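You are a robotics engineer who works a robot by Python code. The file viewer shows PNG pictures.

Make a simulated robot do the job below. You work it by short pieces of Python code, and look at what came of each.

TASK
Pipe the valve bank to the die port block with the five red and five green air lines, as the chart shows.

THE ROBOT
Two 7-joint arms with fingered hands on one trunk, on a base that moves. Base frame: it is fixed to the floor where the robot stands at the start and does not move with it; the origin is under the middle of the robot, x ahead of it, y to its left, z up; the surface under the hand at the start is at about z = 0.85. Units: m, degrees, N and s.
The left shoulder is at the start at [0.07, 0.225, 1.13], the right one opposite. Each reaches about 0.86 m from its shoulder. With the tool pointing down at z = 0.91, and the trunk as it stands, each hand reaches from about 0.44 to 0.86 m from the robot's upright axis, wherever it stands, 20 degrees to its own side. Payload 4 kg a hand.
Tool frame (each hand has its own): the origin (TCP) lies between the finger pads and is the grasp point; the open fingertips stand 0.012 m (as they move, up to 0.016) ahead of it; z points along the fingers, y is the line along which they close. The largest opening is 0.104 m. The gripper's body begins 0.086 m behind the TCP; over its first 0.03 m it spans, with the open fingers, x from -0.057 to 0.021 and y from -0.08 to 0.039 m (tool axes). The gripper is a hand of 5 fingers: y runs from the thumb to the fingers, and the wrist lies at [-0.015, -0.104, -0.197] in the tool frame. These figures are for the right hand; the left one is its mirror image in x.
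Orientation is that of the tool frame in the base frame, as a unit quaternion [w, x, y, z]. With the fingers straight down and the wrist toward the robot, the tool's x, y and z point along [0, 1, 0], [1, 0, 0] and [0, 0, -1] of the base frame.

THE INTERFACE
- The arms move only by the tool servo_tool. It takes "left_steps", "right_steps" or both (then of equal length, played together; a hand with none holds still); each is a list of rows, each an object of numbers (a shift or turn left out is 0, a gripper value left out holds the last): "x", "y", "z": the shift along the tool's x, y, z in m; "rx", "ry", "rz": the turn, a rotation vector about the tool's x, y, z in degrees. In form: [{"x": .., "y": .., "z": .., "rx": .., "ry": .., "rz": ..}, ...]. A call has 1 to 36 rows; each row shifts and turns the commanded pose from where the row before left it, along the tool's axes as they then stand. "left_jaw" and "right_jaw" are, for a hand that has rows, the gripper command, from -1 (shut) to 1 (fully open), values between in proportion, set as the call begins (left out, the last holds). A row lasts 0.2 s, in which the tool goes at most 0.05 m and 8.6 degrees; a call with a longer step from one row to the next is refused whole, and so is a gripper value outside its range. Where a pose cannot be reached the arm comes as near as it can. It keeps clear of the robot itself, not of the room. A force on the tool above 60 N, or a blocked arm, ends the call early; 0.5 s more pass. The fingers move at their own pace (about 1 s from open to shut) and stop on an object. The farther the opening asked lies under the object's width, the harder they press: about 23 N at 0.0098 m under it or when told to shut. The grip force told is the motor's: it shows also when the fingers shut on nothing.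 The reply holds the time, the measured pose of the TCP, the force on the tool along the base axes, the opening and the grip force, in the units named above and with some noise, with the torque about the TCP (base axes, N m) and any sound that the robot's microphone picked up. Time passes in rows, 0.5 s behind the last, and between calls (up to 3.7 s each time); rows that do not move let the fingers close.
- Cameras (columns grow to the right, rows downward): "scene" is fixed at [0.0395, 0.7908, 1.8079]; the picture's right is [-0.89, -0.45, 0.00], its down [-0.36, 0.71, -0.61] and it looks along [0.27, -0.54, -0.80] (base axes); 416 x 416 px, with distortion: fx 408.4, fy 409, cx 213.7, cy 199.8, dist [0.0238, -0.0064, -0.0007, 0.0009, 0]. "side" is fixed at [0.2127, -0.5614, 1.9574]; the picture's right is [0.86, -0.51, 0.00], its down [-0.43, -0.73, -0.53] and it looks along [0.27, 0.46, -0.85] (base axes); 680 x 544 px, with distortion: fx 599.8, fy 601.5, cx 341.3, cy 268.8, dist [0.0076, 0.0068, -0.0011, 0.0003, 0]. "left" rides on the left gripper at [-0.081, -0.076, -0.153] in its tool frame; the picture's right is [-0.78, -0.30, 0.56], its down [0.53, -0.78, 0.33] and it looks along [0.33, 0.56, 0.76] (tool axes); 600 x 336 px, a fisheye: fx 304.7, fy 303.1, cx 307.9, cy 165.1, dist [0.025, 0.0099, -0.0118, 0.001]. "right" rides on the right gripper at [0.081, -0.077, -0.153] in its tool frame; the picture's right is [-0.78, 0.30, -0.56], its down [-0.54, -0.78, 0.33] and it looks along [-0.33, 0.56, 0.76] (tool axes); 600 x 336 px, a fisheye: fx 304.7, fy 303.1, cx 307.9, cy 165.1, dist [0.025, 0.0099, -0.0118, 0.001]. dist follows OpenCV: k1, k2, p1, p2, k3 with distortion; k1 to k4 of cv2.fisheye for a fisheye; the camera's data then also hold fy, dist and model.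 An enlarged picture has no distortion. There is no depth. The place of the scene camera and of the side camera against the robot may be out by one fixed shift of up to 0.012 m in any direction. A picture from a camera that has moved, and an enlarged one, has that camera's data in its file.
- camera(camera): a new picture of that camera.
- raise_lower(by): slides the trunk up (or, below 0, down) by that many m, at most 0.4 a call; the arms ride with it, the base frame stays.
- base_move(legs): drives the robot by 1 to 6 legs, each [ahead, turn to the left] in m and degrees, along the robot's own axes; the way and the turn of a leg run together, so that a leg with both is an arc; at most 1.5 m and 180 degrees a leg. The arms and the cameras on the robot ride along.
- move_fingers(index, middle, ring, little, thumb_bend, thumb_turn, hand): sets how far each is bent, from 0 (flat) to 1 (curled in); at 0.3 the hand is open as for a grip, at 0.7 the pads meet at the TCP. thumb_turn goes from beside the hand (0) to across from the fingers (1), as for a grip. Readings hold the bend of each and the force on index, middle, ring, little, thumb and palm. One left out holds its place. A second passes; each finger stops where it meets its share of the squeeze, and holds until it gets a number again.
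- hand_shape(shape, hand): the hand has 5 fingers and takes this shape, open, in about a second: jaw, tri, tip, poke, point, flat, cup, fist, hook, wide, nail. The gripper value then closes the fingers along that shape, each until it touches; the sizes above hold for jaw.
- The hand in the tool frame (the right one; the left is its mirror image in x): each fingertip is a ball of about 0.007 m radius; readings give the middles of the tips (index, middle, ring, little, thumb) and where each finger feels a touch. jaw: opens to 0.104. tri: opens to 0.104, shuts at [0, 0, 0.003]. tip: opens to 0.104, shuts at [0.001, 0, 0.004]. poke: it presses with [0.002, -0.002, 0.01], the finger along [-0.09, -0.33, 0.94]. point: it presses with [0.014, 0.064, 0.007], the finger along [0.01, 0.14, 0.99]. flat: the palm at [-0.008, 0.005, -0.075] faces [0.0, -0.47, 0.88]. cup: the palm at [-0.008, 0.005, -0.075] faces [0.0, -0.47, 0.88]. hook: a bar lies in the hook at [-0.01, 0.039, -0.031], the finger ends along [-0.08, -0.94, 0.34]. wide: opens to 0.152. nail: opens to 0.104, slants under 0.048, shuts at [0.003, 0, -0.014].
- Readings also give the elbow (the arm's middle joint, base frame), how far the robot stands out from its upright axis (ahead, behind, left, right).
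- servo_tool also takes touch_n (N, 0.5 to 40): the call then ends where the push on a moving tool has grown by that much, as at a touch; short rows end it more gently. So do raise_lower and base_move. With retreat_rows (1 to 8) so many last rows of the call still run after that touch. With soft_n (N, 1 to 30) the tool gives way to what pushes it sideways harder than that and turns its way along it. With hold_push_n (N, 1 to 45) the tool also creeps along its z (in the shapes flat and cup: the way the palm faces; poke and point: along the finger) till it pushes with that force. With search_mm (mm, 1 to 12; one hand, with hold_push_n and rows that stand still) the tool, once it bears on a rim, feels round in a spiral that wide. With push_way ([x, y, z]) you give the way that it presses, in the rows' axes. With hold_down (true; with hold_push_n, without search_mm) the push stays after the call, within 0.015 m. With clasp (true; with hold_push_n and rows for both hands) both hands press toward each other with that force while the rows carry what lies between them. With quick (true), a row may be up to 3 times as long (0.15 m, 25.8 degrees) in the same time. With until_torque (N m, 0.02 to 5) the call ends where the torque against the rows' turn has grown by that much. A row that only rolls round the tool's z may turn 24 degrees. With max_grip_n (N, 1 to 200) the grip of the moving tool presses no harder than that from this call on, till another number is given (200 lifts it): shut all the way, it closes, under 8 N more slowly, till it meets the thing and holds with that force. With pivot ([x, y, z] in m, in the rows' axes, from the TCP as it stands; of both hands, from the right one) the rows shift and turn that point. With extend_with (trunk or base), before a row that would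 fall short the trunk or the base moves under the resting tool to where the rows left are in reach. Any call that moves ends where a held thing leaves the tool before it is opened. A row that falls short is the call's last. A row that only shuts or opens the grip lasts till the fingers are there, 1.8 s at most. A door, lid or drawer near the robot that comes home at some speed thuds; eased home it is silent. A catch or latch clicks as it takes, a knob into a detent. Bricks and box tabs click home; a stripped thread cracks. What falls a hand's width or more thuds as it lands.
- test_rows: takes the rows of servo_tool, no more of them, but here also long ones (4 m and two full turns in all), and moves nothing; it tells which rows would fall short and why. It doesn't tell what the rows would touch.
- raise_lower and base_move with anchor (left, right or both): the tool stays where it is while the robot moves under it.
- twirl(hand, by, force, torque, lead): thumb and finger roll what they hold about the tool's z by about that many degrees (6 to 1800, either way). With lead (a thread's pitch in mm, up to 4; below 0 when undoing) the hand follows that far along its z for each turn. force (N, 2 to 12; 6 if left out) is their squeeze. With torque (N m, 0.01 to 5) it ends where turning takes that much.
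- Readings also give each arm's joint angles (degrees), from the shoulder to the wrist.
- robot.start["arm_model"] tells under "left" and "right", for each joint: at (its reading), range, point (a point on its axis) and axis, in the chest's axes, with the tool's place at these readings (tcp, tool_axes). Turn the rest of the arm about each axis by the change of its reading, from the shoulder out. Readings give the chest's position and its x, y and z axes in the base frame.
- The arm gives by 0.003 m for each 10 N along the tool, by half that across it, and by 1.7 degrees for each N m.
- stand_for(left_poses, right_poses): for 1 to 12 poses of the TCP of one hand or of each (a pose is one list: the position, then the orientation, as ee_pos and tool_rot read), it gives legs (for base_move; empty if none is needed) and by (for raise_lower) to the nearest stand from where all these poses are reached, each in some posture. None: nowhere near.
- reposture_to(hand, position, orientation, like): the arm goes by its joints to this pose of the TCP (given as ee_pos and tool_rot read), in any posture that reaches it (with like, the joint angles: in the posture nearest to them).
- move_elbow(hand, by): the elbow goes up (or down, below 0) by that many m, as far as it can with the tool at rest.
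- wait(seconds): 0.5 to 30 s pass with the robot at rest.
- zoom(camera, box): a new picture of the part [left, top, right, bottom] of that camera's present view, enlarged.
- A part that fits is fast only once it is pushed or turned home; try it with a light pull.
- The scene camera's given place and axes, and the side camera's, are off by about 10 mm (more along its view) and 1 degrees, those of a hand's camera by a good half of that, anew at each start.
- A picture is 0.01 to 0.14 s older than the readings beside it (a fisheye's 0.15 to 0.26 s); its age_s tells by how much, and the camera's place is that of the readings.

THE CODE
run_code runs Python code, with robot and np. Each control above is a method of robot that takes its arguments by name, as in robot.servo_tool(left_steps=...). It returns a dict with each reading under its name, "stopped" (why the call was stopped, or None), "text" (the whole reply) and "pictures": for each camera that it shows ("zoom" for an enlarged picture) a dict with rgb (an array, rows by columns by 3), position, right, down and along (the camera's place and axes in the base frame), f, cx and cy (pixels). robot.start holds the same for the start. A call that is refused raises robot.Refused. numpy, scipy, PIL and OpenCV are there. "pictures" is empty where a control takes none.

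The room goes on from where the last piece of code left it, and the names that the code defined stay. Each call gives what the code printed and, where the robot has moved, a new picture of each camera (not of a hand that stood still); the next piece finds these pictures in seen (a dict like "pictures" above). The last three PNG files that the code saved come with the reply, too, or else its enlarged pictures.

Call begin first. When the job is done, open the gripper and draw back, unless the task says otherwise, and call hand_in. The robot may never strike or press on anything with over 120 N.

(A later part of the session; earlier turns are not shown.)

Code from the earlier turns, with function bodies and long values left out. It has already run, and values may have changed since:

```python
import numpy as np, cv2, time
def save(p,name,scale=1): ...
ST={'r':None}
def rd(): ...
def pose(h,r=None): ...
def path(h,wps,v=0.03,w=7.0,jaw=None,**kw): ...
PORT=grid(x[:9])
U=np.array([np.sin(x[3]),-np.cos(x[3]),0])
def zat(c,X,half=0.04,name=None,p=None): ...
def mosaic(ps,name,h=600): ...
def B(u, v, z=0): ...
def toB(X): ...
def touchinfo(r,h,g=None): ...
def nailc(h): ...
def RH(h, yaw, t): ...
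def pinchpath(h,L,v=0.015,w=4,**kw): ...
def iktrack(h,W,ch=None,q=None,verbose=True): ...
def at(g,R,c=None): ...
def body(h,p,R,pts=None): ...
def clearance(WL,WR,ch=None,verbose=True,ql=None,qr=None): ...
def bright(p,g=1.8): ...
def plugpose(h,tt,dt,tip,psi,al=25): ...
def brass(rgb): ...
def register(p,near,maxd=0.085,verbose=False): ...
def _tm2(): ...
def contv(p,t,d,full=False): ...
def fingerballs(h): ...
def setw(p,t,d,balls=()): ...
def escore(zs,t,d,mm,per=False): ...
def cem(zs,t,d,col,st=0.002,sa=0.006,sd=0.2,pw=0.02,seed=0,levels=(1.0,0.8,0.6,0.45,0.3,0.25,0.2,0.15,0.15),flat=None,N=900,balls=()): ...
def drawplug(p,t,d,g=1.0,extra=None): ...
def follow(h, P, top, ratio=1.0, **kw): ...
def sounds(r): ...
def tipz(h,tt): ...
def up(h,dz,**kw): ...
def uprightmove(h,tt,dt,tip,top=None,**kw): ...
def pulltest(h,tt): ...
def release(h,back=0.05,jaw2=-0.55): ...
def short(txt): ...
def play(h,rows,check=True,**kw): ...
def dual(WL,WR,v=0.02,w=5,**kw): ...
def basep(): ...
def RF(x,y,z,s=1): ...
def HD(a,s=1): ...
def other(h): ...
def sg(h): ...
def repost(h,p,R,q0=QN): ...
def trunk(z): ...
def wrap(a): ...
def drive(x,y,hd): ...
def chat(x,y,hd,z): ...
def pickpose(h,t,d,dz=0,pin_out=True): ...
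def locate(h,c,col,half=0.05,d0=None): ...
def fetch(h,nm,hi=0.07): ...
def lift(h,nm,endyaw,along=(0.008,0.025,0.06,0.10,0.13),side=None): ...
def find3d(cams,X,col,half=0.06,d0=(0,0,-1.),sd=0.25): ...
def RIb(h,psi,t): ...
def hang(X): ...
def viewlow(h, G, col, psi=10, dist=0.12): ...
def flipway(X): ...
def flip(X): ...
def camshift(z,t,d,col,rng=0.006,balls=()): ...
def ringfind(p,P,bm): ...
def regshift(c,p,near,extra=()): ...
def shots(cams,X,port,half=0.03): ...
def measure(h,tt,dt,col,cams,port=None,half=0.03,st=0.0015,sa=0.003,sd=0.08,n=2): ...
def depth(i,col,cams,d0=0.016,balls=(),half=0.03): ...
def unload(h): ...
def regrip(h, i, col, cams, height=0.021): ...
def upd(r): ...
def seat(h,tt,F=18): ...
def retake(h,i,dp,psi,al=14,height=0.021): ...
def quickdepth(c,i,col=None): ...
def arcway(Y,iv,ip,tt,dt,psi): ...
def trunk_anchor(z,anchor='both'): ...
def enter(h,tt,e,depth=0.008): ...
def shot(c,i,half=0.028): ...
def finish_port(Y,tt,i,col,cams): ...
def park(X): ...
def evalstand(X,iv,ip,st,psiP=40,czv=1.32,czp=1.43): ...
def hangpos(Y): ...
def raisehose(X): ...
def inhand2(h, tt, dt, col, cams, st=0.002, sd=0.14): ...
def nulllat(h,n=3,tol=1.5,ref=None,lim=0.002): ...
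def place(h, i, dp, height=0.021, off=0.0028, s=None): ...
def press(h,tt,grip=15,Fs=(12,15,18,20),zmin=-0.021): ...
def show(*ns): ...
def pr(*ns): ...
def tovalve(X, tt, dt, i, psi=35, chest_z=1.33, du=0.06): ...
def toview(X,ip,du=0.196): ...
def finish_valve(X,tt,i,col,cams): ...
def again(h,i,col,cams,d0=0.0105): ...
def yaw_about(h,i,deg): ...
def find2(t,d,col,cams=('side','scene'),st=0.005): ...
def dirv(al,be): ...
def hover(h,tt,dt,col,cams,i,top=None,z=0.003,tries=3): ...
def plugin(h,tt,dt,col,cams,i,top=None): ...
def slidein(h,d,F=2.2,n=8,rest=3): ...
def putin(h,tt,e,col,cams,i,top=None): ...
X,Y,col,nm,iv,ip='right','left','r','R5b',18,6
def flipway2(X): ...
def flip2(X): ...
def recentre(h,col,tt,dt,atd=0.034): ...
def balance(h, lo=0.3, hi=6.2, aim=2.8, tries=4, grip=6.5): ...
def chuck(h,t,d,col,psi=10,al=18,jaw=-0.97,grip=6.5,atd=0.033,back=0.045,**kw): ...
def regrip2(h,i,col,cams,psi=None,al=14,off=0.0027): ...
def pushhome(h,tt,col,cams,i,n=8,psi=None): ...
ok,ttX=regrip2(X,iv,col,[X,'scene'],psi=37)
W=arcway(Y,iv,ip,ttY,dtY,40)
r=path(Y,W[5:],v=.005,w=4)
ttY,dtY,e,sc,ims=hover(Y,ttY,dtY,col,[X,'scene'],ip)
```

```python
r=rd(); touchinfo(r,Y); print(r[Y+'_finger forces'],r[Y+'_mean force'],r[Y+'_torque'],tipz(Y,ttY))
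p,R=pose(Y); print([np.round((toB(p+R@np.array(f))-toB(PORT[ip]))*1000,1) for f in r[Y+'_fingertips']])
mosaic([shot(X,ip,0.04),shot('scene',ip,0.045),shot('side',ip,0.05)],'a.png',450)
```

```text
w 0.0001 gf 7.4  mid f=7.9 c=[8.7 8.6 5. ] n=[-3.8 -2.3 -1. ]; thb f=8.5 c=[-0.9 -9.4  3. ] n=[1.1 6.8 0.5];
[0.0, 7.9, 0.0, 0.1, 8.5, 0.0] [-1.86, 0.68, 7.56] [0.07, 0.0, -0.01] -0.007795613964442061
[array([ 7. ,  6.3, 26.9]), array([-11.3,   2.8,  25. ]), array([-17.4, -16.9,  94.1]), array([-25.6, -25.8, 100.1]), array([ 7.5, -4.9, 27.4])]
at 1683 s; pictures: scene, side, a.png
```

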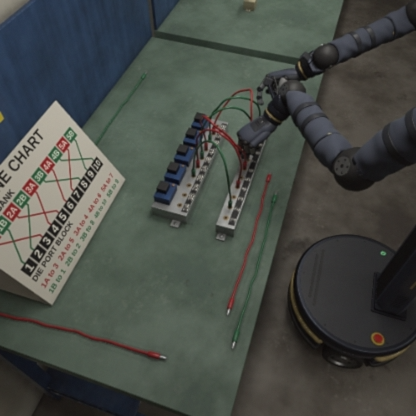

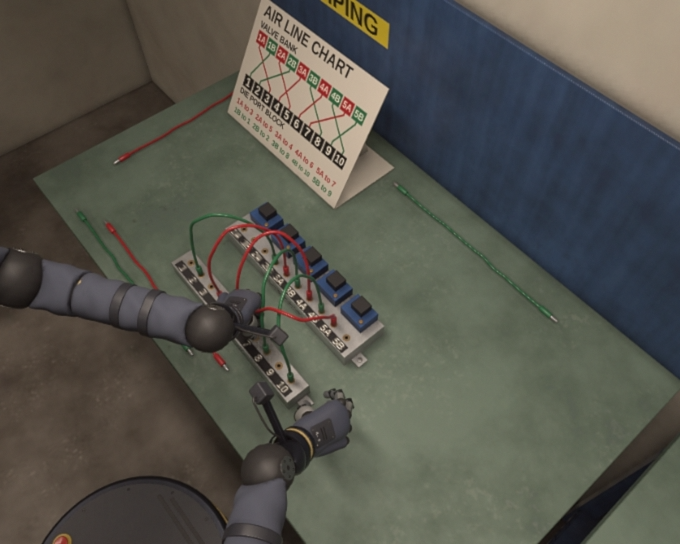

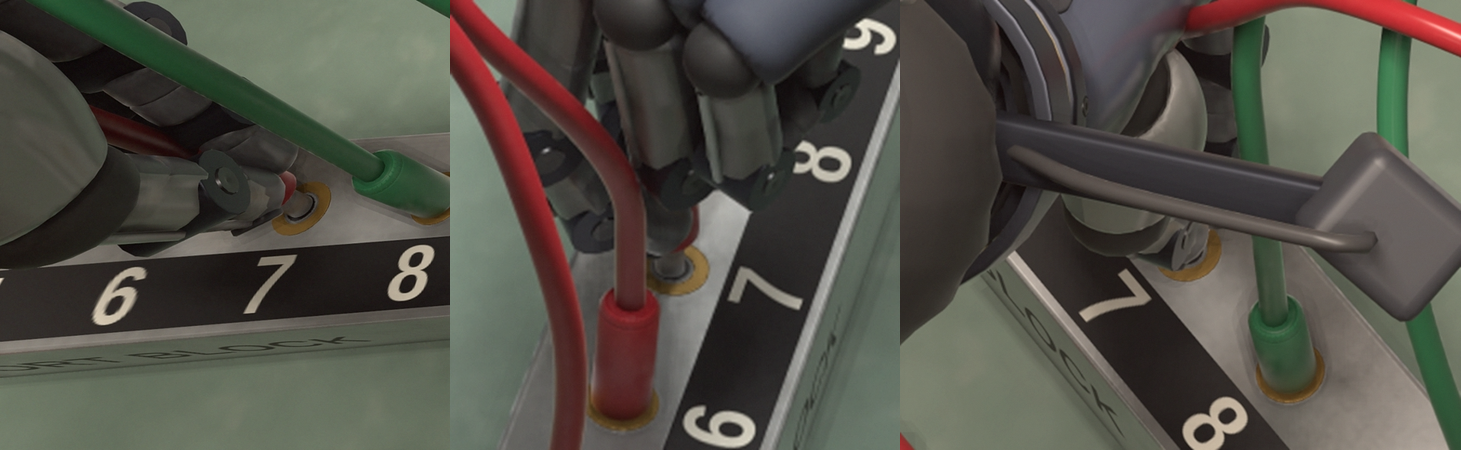

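```python
ref=pose(Y)[0]
for k in range(3):
    L=nulllat(Y,3,tol=0.9,ref=ref,lim=0.003); p,R=pose(Y)
    r=upd(robot.servo_tool(**{Y+'_steps':[{}]*7},hold_push_n=7.5,push_way=(R.T@[0,0,-1.]).tolist())); z=tipz(Y,ttY); print(L,'tip z %.1f'%(z*1000),r[Y+'_ft_force'],r[Y+'_torque']); touchinfo(r,Y)
    if z<-0.0105: break
rd(); mosaic([shot(X,ip,0.025),shot('scene',ip,0.03)],'a.png',400)
```

```text
[-1.17  0.09  0.  ] tip z -10.3 [-0.9, 0.2, 6.1] [0.04, -0.05, -0.01]
  w 0.0001 gf 7.4  idx f=3.1 c=[-7.7 -0.5  3.4] n=[3.2 2.4 4.5]; mid f=8.2 c=[8.7 8.6 5. ] n=[-3.6 -3.5  1.3]; thb f=7.9 c=[-0.7 -8.3  2.5] n=[0.6 5.8 0.5];
[-0.34 -0.12  0.  ] tip z -12.2 [-2.2, -1.0, 7.8] [0.05, -0.05, -0.01]
  w 0.0001 gf 7.6  idx f=4.7 c=[-7.6  1.9  3.3] n=[2.1 1.6 6.1]; mid f=8.6 c=[8.7 8.6 5. ] n=[-4.3 -2.3  1.4]; thb f=8.0 c=[-0.7 -8.3  2.5] n=[0.7 6.3 0.7];
at 1693 s; pictures: scene, left, side, a.png
```

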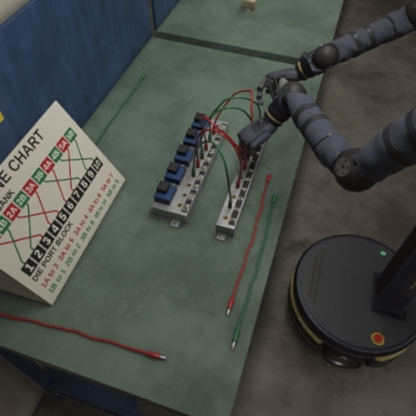

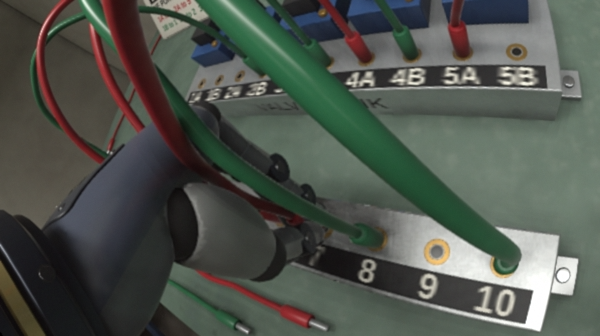

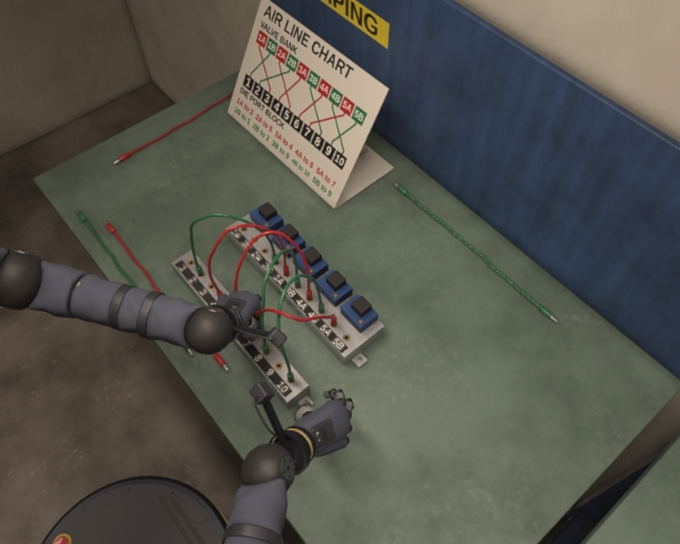

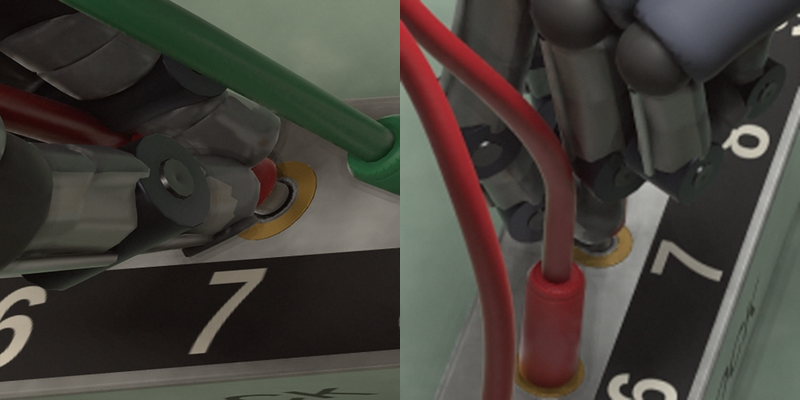

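```python
ok,ttY=regrip2(Y,ip,col,['scene',X],psi=38,al=8); print(ok)
```

```text
w 0.0132 gf 0.1 
  w 0.0132 gf 0.1 
  reg right [6, 8] [-0.1 -0.9 -0.7]
port 6 tip-port mm [-0.66  0.2  -9.38] tilt [-0.2  2.4] [0.32 0.44]
place err [-0.2  1.   0.4]
  w 0.0001 gf 15.2  mid f=10.0 c=[10.2  9.   3.9] n=[-1.5 -3.6 -0.1]; thb f=15.7 c=[ 0.1 -8.4  3.1] n=[0.3 3.8 0.4];
 push 12 lat [-0.3 -1.3] tip z -12.6 [-0.6, -0.6, 11.5] None [] [0.1, 11.7, 0.1, 0.1, 18.2, 0.0]
 push 15 lat [-0.9 -1. ] tip z -12.7 [-0.8, -0.3, 14.4] None [] [0.0, 12.6, 0.1, 0.0, 19.0, 0.1]
 push 18 lat [-1.4 -0.8] tip z -15.3 [-1.4, -1.4, 16.7] None [] [0.0, 13.3, 0.0, 0.0, 19.8, 0.0]
 seat tip z -18.8 -> -20.8 [-0.4, -0.1, 16.9] [0.0, 14.3, 0.0, 0.1, 18.8, 0.1]
snap [(1712.1, 'heard: snap')]
torque [0.14, 0.02, 0.0]
  w 0.0001 gf 15.2  mid f=14.3 c=[11.1  8.7  3.8] n=[-3.  -3.7  0.6]; thb f=18.8 c=[-1.5 -8.8  2.4] n=[ 0.9  3.6 -0.4];
True
at 1715 s; pictures: scene, left, side, b.png
```

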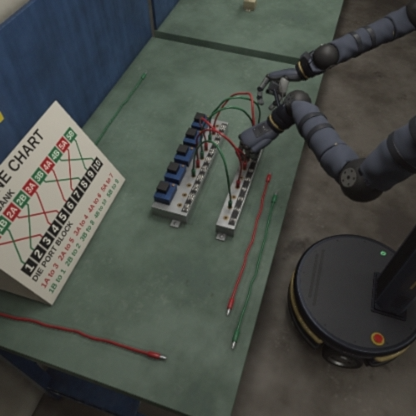

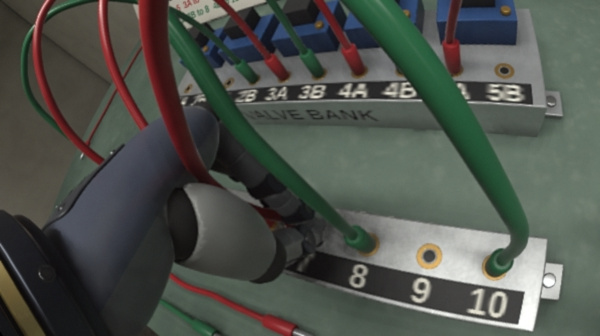

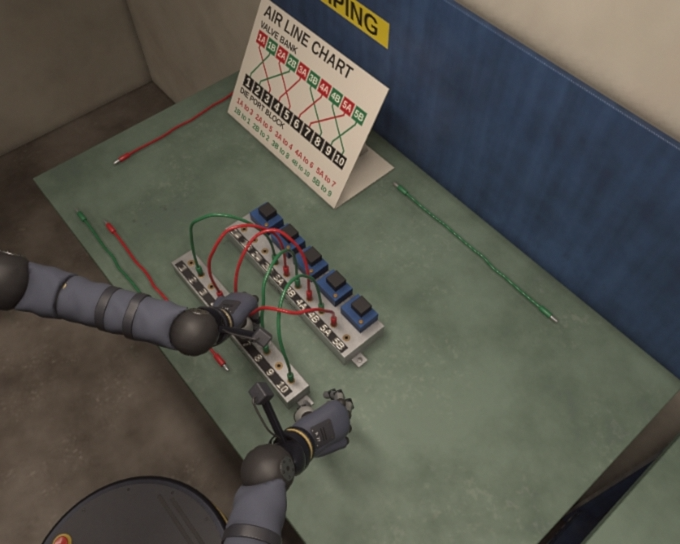

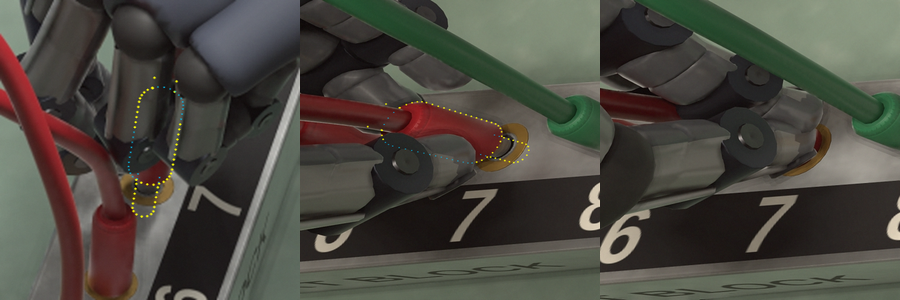

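```python
finish_port(Y,ttY,ip,col,[X,'side'])
dp,ims=depth(ip,col,[X,'side','scene']); mosaic(ims,'a.png',350)
save(bright(zat('side',B(0.2,0.07,0.95),0.22),1.2),'b.png')
```

```text
pull: Fz -4.1 tip z -14.9 []
  w 0.0106 gf 0.2 
  w 0.0226 gf 0.1 
  w 0.0242 gf 0.1 
depth port 6 right 17.0 mm score 0.27
depth port 6 side 13.8 mm score 0.32
  reg right [4, 8] [ 0.8 -0.7 -0.4]
port 6 tip-port mm [ -2.42   0.8  -16.23] tilt [-3.   1.9] [0.45 0.57 0.39]
at 1734 s; pictures: scene, left, side, a.png, b.png
```

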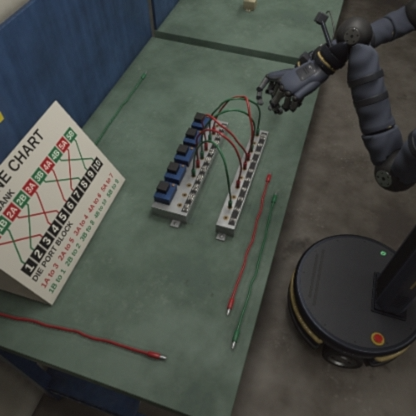

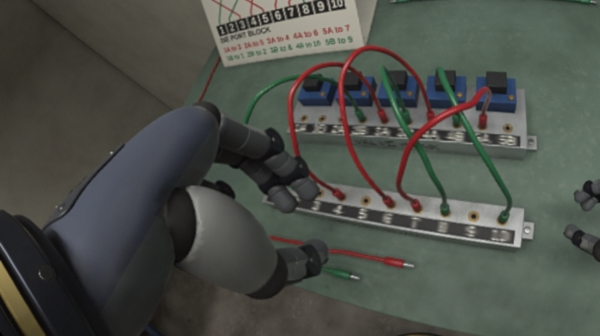

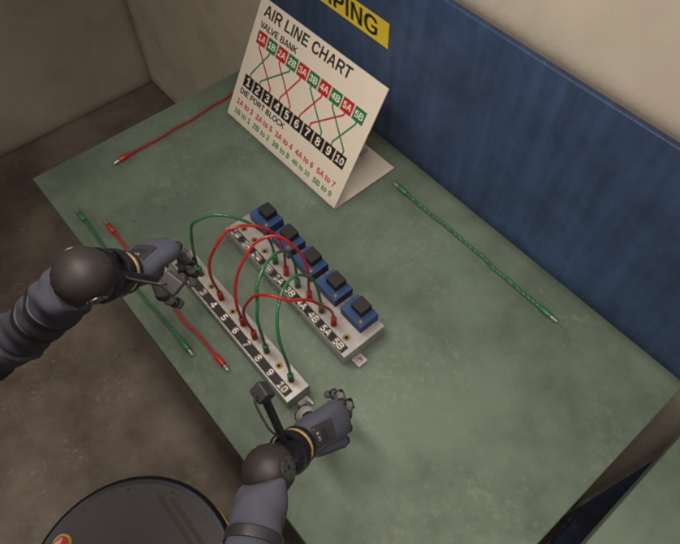

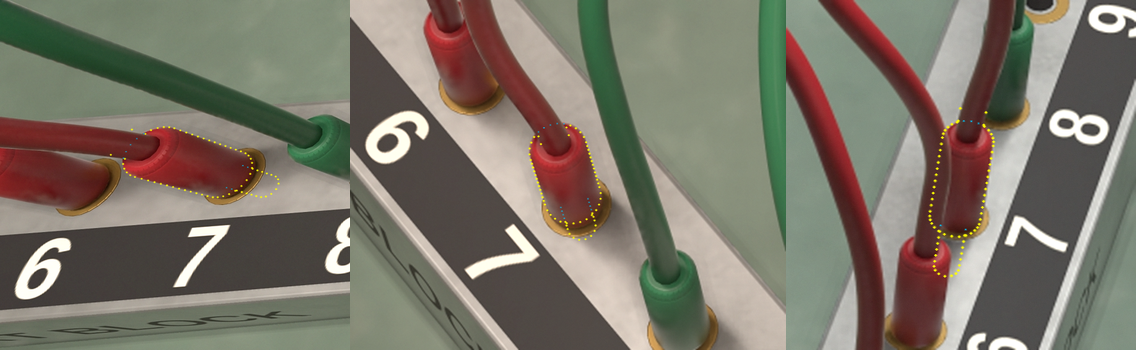

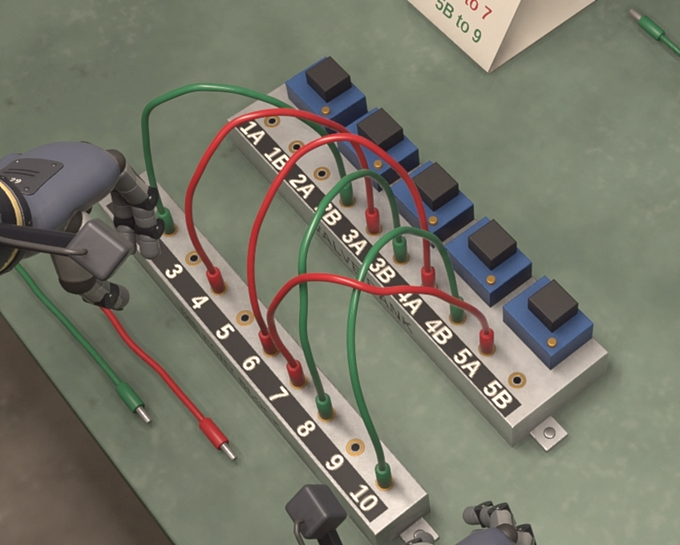

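```python
X,Y,col,nm,iv,ip='right','left','g','G5b',19,8
park(X); drive(0.03,-0.2,25); trunk(1.17)
upd(robot.hand_shape(shape='nail',hand=X)); upd(robot.servo_tool(**{X+'_steps':[{}]*5,X+'_jaw':-0.5}))
ok=fetch(X,nm); print(ok); show(ST['r'],X)
```

```text
park right [52.0, 62.6, -38.3, 119.3, 59.4, -83.1, 46.1]
park by joints left
repost left None [90.5, 63.5, -62.2, 127.0, 47.8, -73.5, -15.5]
park left [90.5, 63.5, -62.2, 127.0, 47.8, -73.5, -15.5]
legs [[0.0, -22.293], [0.197, 0.0], [0.0, 37.093]]
None [0.0325, -0.2018, 25.1] []
  right off target by 3.0 mm 0.4 deg
flat plug [0.5778 0.4946 0.8568] heading -80.5 [0.6]
vs side cam mm [-0.1  1.1  0. ]
  w 0.0265 gf 0.1 
  w 0.0071 gf 5.2  idx f=4.0 c=[  3.6   8.9 -13.8] n=[ 0.9 -4.4  0.7]; thb f=4.1 c=[  3.8 -11.7 -15.3] n=[-0.8  4.8  1.8];
True
None pos [0.8778, -0.2666, 0.8617] q [0.002, 0.644, 0.765, 0.001] F [0.0, -0.3, 0.5] w 0.0071 gf 5.2 J [63.1, 34.8, -47.0, 46.0, 43.6, -57.2, 20.8] elb [0.4928, -0.4265, 1.056]
at 1767 s; pictures: scene, right, left, side, pick.png
```

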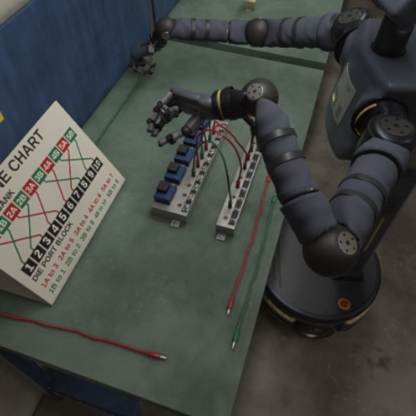

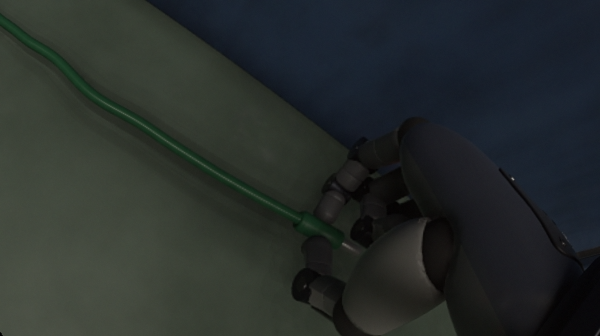

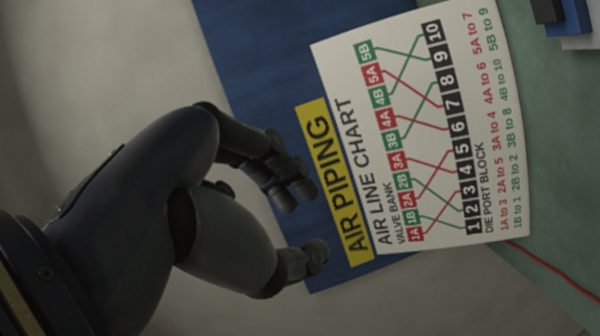

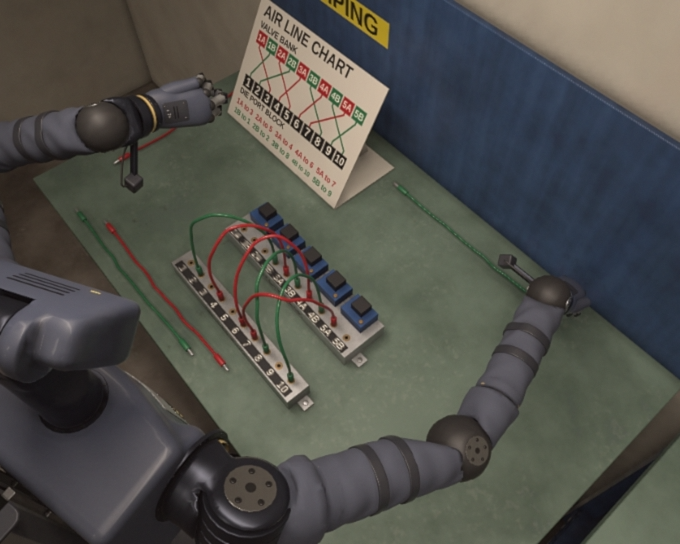

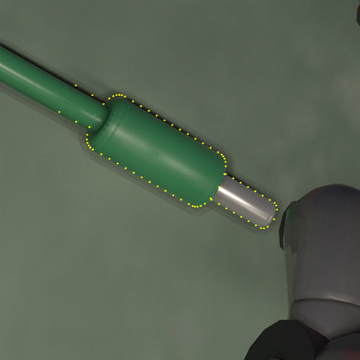

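```python
L=[(B(u,v,z),RH(X,yw,tl)) for u,v,z,tl,yw in [(0.54,0.493,0.907,15,-80),(0.52,0.49,0.957,32,-78),(0.475,0.485,1.057,52,-72),(0.43,0.475,1.157,68,-58),(0.39,0.45,1.277,82,-40)]]
r=pinchpath(X,L); touchinfo(r,X); assert r[X+'_grip_width']>0.004
raisehose(X); drive(-0.16,-0.19,10); touchinfo(ST['r'],X)
G=pose(X)[0]+pose(X)[1]@nailc(X)-[0,0,0.42]; print(G,toB(G))
try: t,d,sc,ims=viewlow(Y,G,col)
except Exception as ex: print(ex)
t,d,sc,ims=find2(G-[0,0,0.032],np.array([0,0,-1.]),col,st=0.006); mosaic(ims,'a.png',300); print(t-0.03*d-G)
assert sc.min()>0.45
ttY,dtY=chuck(Y,t,d,col)
```

```text
w 0.007 gf 5.2  idx f=3.8 c=[  3.6   8.9 -13.8] n=[ 0.1 -5.5  0.8]; thb f=4.1 c=[  3.8 -11.7 -15.3] n=[-1.5  4.8  1.5];
  right off target by 4.4 mm 0.4 deg
  w 0.0068 gf 4.9  idx f=3.7 c=[  3.6   8.9 -13.8] n=[ 1.1 -5.3  1.3]; thb f=3.8 c=[  3.8 -11.7 -15.3] n=[-0.4  4.6  1.4];
legs [[0.0, -28.608], [-0.193, 0.0], [0.0, 13.508]]
None [-0.1634, -0.1905, 10.1] []
  w 0.0068 gf 5.6  idx f=4.4 c=[  3.6   8.9 -13.8] n=[ 0.6 -4.3  0.9]; thb f=4.3 c=[  3.3 -12.8 -16.5] n=[-0.7  5.5  2.1];
[ 0.4446 -0.1344  1.1311] [0.3492 0.0914 1.1311]
plug [0.3269 0.0996 1.1196] dir [ 0.1068 -0.0936 -0.9899] score [0.08 0.6 ] ['side', 'scene']
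plug [0.3543 0.099  1.0969] dir [ 0.0268 -0.0028 -0.9996] score [0.62 0.68] [np.float64(1.3), np.float64(1.3), np.float64(1.3), np.float64(1.3)]
[ 0.0075 -0.0037 -0.0043]
own-camera shift [-2.9  0.2 -0.1] [0.41] move [-1.9 -0.7  1.2]
  w 0.0038 gf 4.7  idx f=0.8 c=[-9.3  1.5  2.9] n=[ 4.4  1.4 -2.3]; mid f=2.9 c=[9.5 8.2 4.2] n=[-2.9 -3.8  0.7]; thb f=3.9 c=[ -0.8 -10.7   3.2] n=[0.6 5.3 0. ];
  balance 6.7 [0.8, 2.9] 3.9
  w 0.0045 gf 6.6  idx f=3.8 c=[-9.5  8.9  4.1] n=[ 3.1 -4.6 -1.1]; mid f=1.6 c=[9.3 5.9 3.3] n=[-5.1 -2.7  4.8]; thb f=4.8 c=[ -0.1 -11.2   3.1] n=[-0.6  6.2  0.7];
  balance -3.0 [3.8, 1.6] 4.8
  w 0.0037 gf 7.0  idx f=2.8 c=[-9.   6.   4.4] n=[ 3.9 -1.7 -1.3]; mid f=4.3 c=[7.7 9.1 4.5] n=[-2.5 -3.8  0.6]; thb f=6.1 c=[ -0.1 -10.9   2.4] n=[0.9 6.  0.6];
  balance 3.1 [2.8, 4.3] 6.1
at 1818 s; pictures: scene, right, left, side, a.png, chuck.png
```

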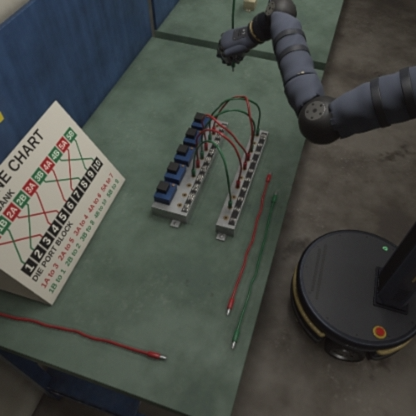

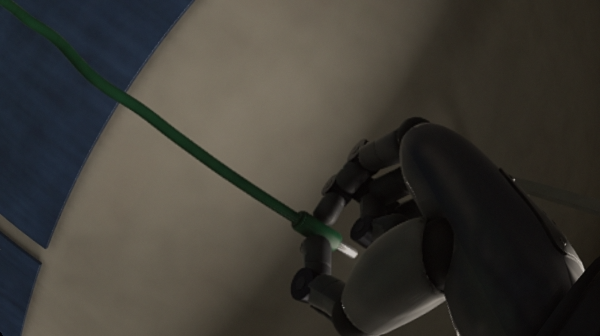

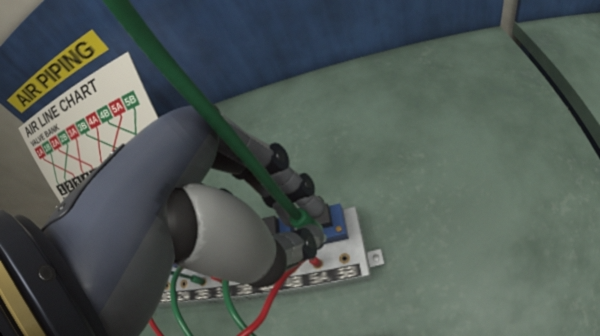

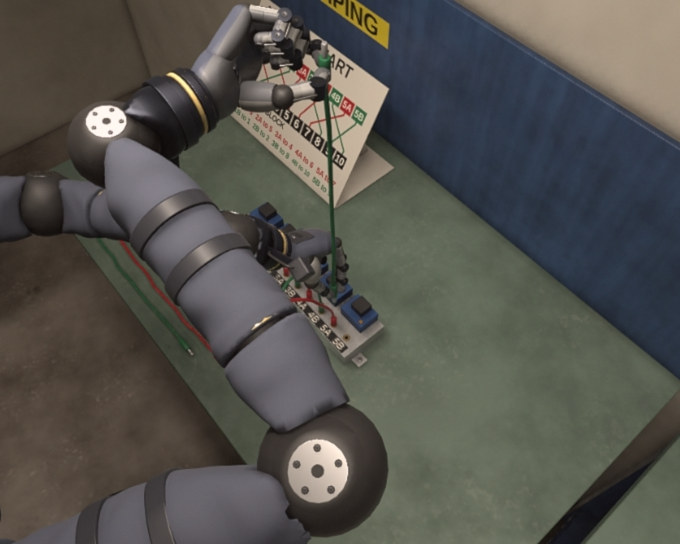

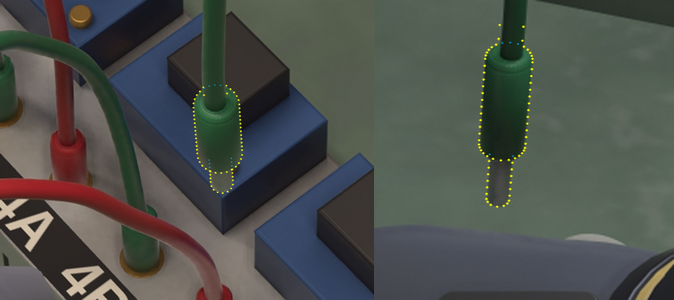

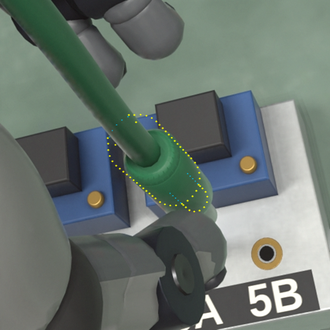

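```python
ttY,dtY,sc,ims=measure(Y,ttY,dtY,col,[Y,'side','scene'],None,st=0.0025,sd=0.2,n=3); mosaic(ims,'b.png',300)
assert 0.031<ttY[2]<0.041
r=upd(robot.servo_tool(**{Y+'_steps':[{}]*2,Y+'_jaw':-0.97},max_grip_n=7)); touchinfo(r,Y)
flip(X)
try: t,d,sc,ims=viewlow(X,hangpos(Y),col)
except Exception as ex: print(ex)
touchinfo(ST['r'],Y)
t,d,sc,ims=find2(t,d,col,st=0.007); mosaic(ims,'a.png',300)
```

```text
inhand tip [ 7.3 -2.7 35.9] alpha 12.1 beta -4.2 [0.27 0.51 0.5 ]
  w 0.0039 gf 6.9  idx f=2.8 c=[-9.   6.   4.4] n=[ 4.1 -1.8 -1.3]; mid f=4.4 c=[7.7 9.1 4.5] n=[-2.  -4.6 -0.3]; thb f=6.0 c=[ -0.1 -10.9   2.4] n=[0.4 6.2 1.1];
  w 0.0033 gf 7.2  idx f=0.7 c=[-8.   2.8  3.4] n=[ 2.2  0.2 -2. ]; mid f=4.7 c=[8.2 8.3 5.3] n=[-3.4 -2.8 -0.3]; thb f=6.1 c=[-0.3 -9.8  1.9] n=[0.6 5.  0.8];
  w 0.0051 gf 4.6  idx f=4.9 c=[  3.8   8.5 -13.1] n=[-2.2 -5.   3.6]; thb f=4.9 c=[  3.  -12.7 -14.8] n=[-1.5  4.2  4.3];
  w 0.0031 gf 7.0  idx f=4.4 c=[-9.   3.8  2.7] n=[ 2.8  0.3 -1.5]; mid f=6.0 c=[8.2 8.3 5.3] n=[-3.  -1.9 -0.5]; thb f=5.9 c=[ 1.  -9.   2.1] n=[-1.3  4.9  1.3];
  w 0.0051 gf 4.7  idx f=5.5 c=[  4.2   8.1 -14.1] n=[-2.9 -4.9  4.7]; thb f=5.8 c=[  1.9 -13.6 -13.5] n=[-2.5  5.5  5.5];
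  w 0.0032 gf 7.4  idx f=4.2 c=[-8.8  4.2  4.2] n=[ 3.3  0.5 -2.9]; mid f=5.8 c=[9.  8.7 5.5] n=[-3.6 -2.8  0.1]; thb f=5.7 c=[ 1.  -9.   2.1] n=[-1.1  5.2  0.7];
plug [0.3013 0.0697 1.1256] dir [-0.0121 -0.059  -0.9982] score [0.45 0.56 0.69] ['right', 'side', 'scene']
  w 0.0032 gf 7.2  idx f=4.2 c=[-8.8  4.2  4.2] n=[ 2.7  0.3 -3.2]; mid f=5.8 c=[8.3 8.8 5.3] n=[-3.1 -3.   0.7]; thb f=5.7 c=[ 1.  -9.   2.1] n=[-1.1  5.2  1.3];
plug [0.3014 0.0697 1.1256] dir [-0.0115 -0.0578 -0.9983] score [0.57 0.69] [np.float64(1.26), np.float64(1.26), np.float64(1.26), np.float64(1.26)]
at 1839 s; pictures: scene, right, left, side, b.png, a.png
```

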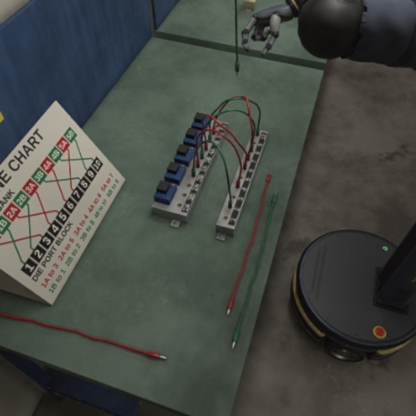

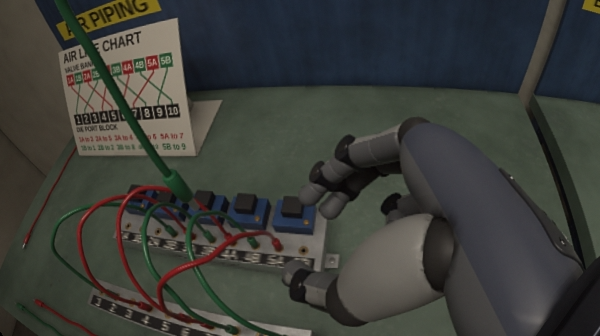

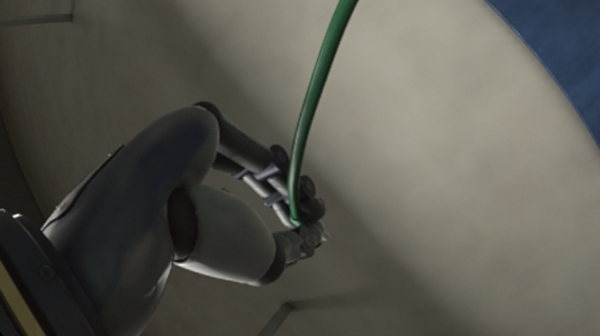

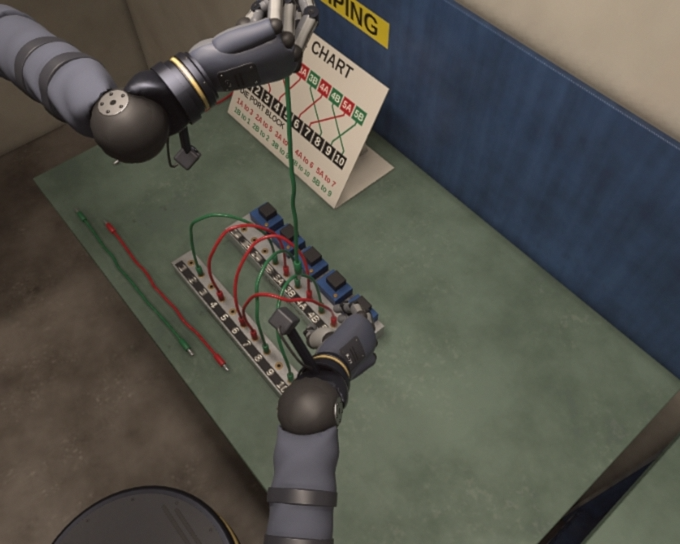

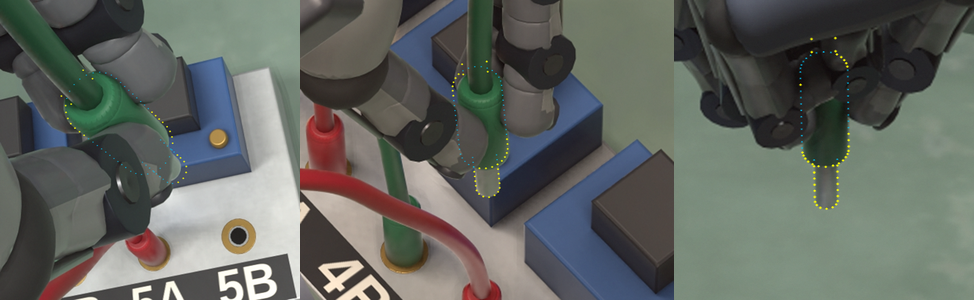

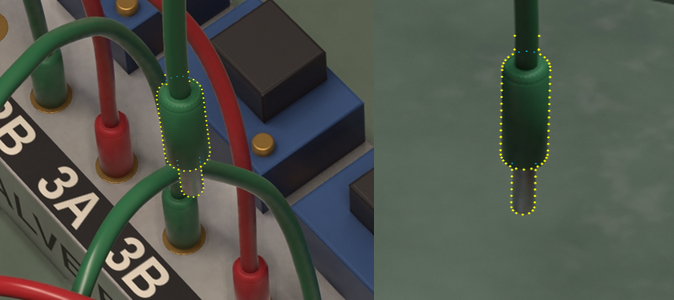

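```python
ttX,dtX=chuck(X,t,d,col,lo=-2.5,hi=4.2,aim=1.0)
ttX,dtX,sc,ims=inhand2(X,ttX,dtX,col,[X,'scene']); mosaic(ims,'b.png',300)
tovalve(X,ttX,dtX,iv,psi=34,chest_z=1.32,du=0.11)
ttX,dtX,sc,ims=measure(X,ttX,dtX,col,[X,'scene'],PORT[iv],st=.002,n=3); mosaic(ims,'a.png',380)
```

```text
own-camera shift [ 0.5  1.1 -0.1] [0.67] move [-0.4  0.2  0.5]
  w 0.0055 gf 5.0  idx f=0.7 c=[9.2 5.9 3.3] n=[-5.3 -3.9 -1.6]; mid f=4.1 c=[-8.5  8.2  3.6] n=[ 2.9 -4.6 -0.2]; thb f=4.5 c=[  1.3 -11.9   3.3] n=[-1.8  4.8  0.4];
  balance 2.3 [0.7, 4.1] 4.5
  reg right [19] [-0.3 -0.8  0.1]
inhand tip [-9.1 -4.2 35.3] alpha -14.4 beta -4.7 [0.8  0.68]
  left off target by 4.3 mm 0.0 deg
  w 0.0044 gf 6.1  idx f=1.1 c=[9.2 5.9 3.3] n=[-5.6 -3.3 -1.5]; mid f=5.8 c=[-8.6  7.9  4.6] n=[ 2.1 -3.7 -0.9]; thb f=6.3 c=[ -0.1 -11.6   3.2] n=[-0.1  6.1 -0.3];
  w 0.0031 gf 7.1  idx f=2.3 c=[-8.1  4.1  2.5] n=[ 1.5 -0.5 -0.7]; mid f=5.1 c=[8.4 9.3 5.4] n=[-3.8 -3.2  0.9]; thb f=5.3 c=[ 0.4 -8.8  2.1] n=[-0.8  5.5  1.9];
None pos [0.4872, -0.1213, 0.9524] q [-0.034, 0.832, 0.539, 0.128] F [0.7, 0.4, -0.7] w 0.0044 gf 6.1 J [48.4, 10.7, -60.3, 77.1, 4.4, -81.5, 92.5] elb [0.1994, -0.3973, 1.1101]
  reg right [] [0. 0. 0.]
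inhand tip [-9.4 -3.3 35.3] alpha -16.0 beta -2.9 [0.57 0.29]
  tip-port u,v,z mm [ 1.46  0.14 25.42] tilt u,v deg [2.2 0.6]
at 1859 s; pictures: scene, right, left, side, chuck.png, b.png, a.png
```

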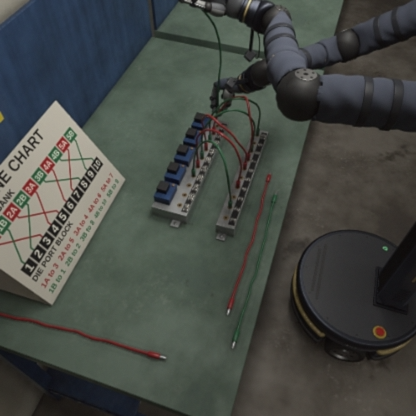

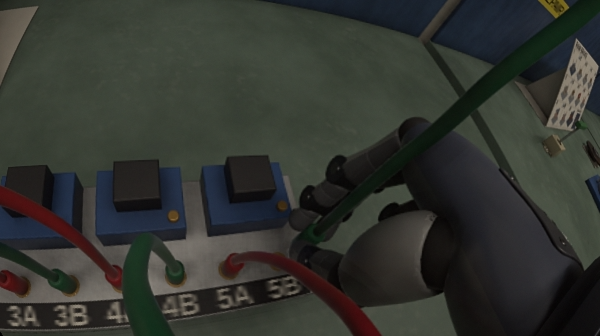

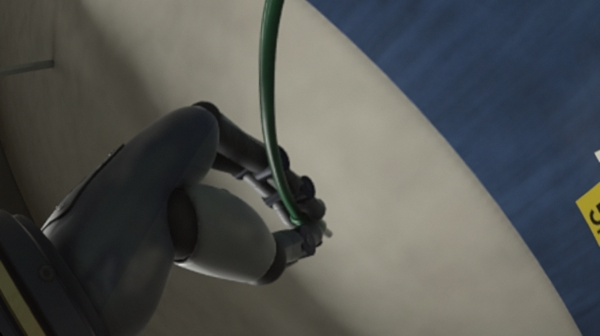

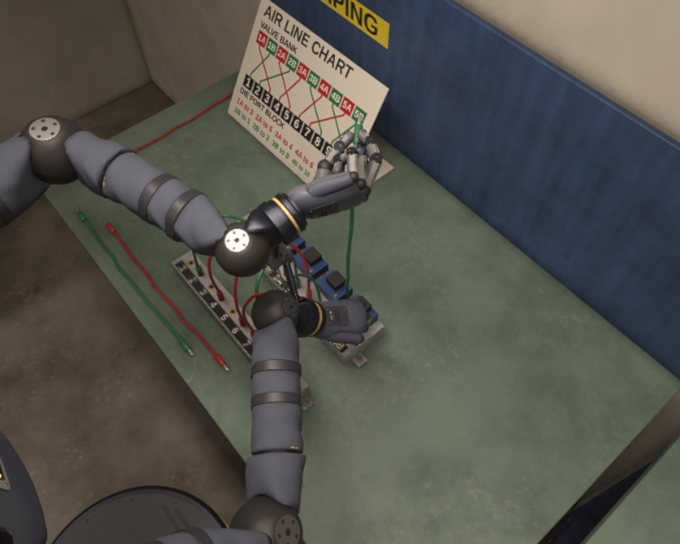

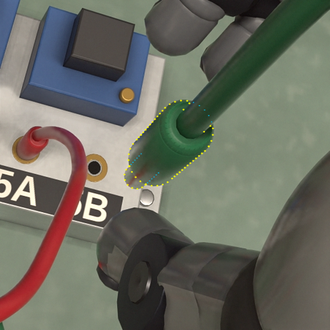

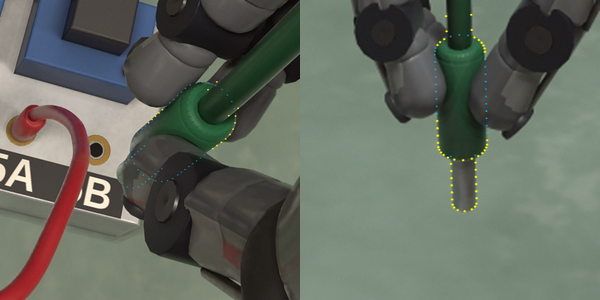

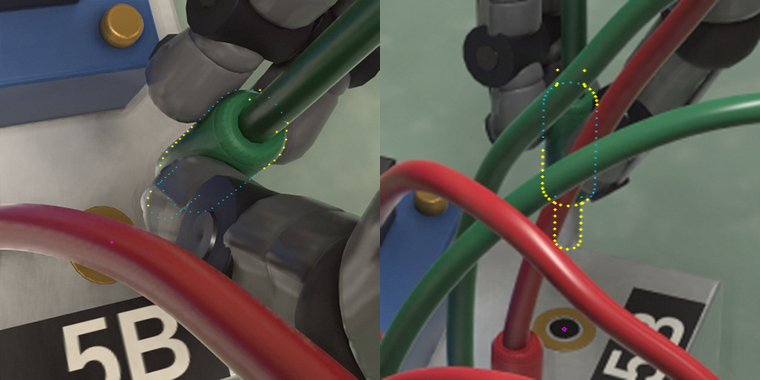

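```python
ttX=np.array([-9.2,-3.8,35.3])/1000; dtX=dirv(-14.8,-4.2)
ttX,dtX,e,sc,ims=hover(X,ttX,dtX,col,[X,'scene'],iv,top=np.zeros(3),z=0.005,tries=1); mosaic(ims+[shot(X,iv,0.016),shot('scene',iv,0.016)],'a.png',360); touchinfo(ST['r'],X)
```

```text
reg right [] [0. 0. 0.]
inhand tip [-10.   -4.1  35.3] alpha -14.3 beta -4.3 [0.37 0.3 ]
  tip-port u,v,z mm [0.66 0.19 4.53] tilt u,v deg [-0.4  0.2]
  w 0.0044 gf 7.0  idx f=1.2 c=[9.2 5.9 3.3] n=[-4.9 -2.8 -1.6]; mid f=5.8 c=[-8.6  7.9  4.6] n=[ 2.6 -4.  -0.4]; thb f=6.3 c=[ -0.1 -11.6   3.2] n=[-1.4  6.4 -0.2];
at 1861 s; pictures: scene, right, left, side, a.png
```

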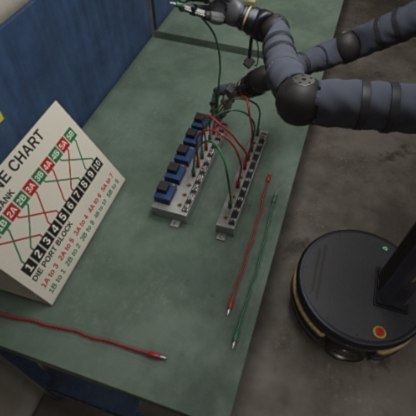

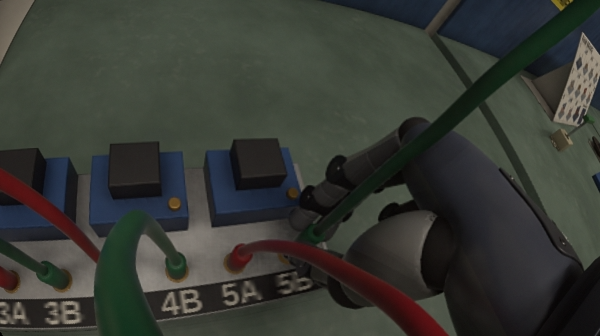

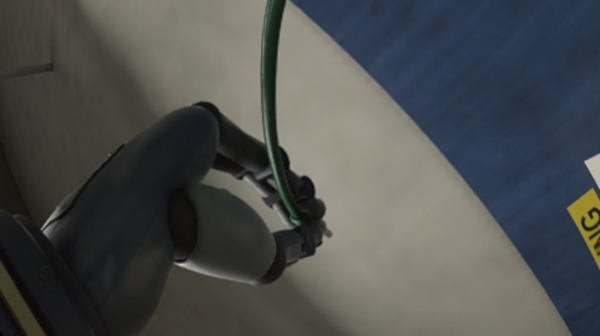

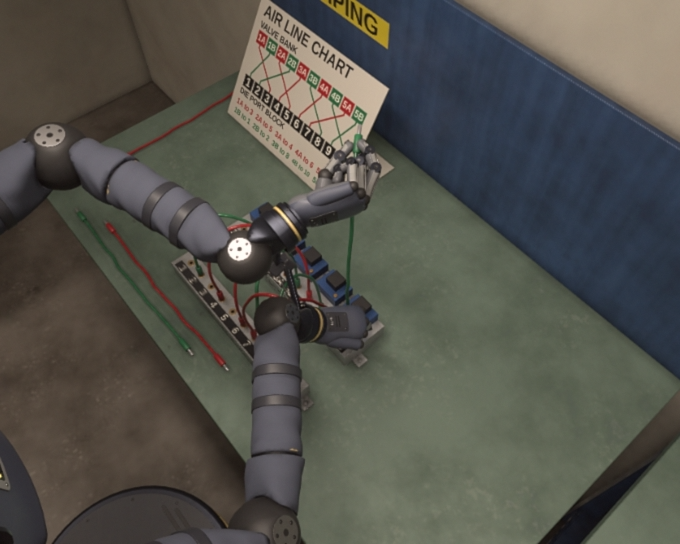

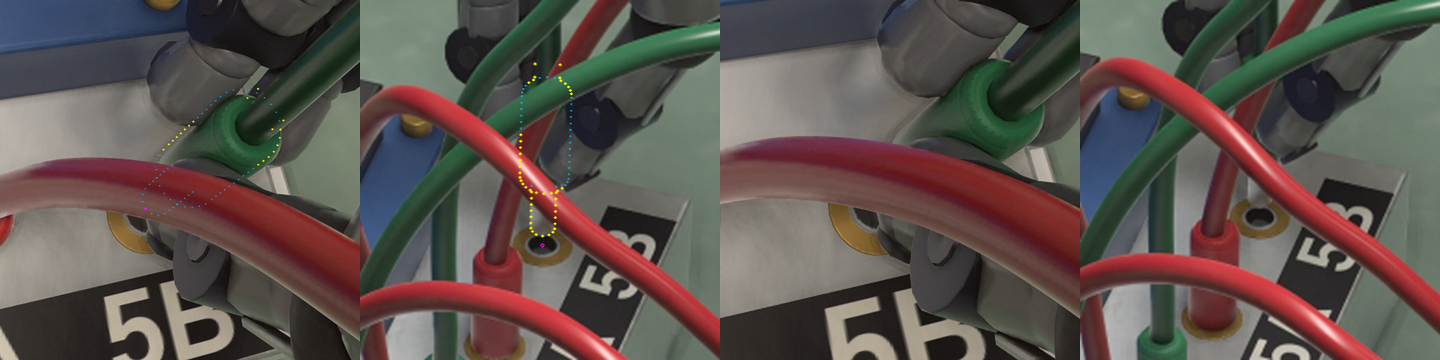

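```python
e[:2]*=0.4
ok=enter(X,ttX,e); rd(); print(ok,ST['r'][X+'_mean force'])
z=zat('scene',PORT[iv]+[0,0,0.005],0.014); mosaic([bright(z,1.3),shot(X,iv,0.016)],'a.png',450)
```

```text
enter: tip z -7.6 [-0.4, -0.6, 4.9]
  w 0.0049 gf 6.5  idx f=1.1 c=[9.2 5.9 3.3] n=[-4.3 -2.1 -1.5]; mid f=6.7 c=[-8.6  7.9  4.6] n=[ 2.6 -3.3  1. ]; thb f=7.2 c=[ -0.2 -11.8   3.6] n=[-0.5  5.9 -1.1];
True [0.2, -0.02, 3.15]
at 1867 s; pictures: scene, right, side, a.png
```

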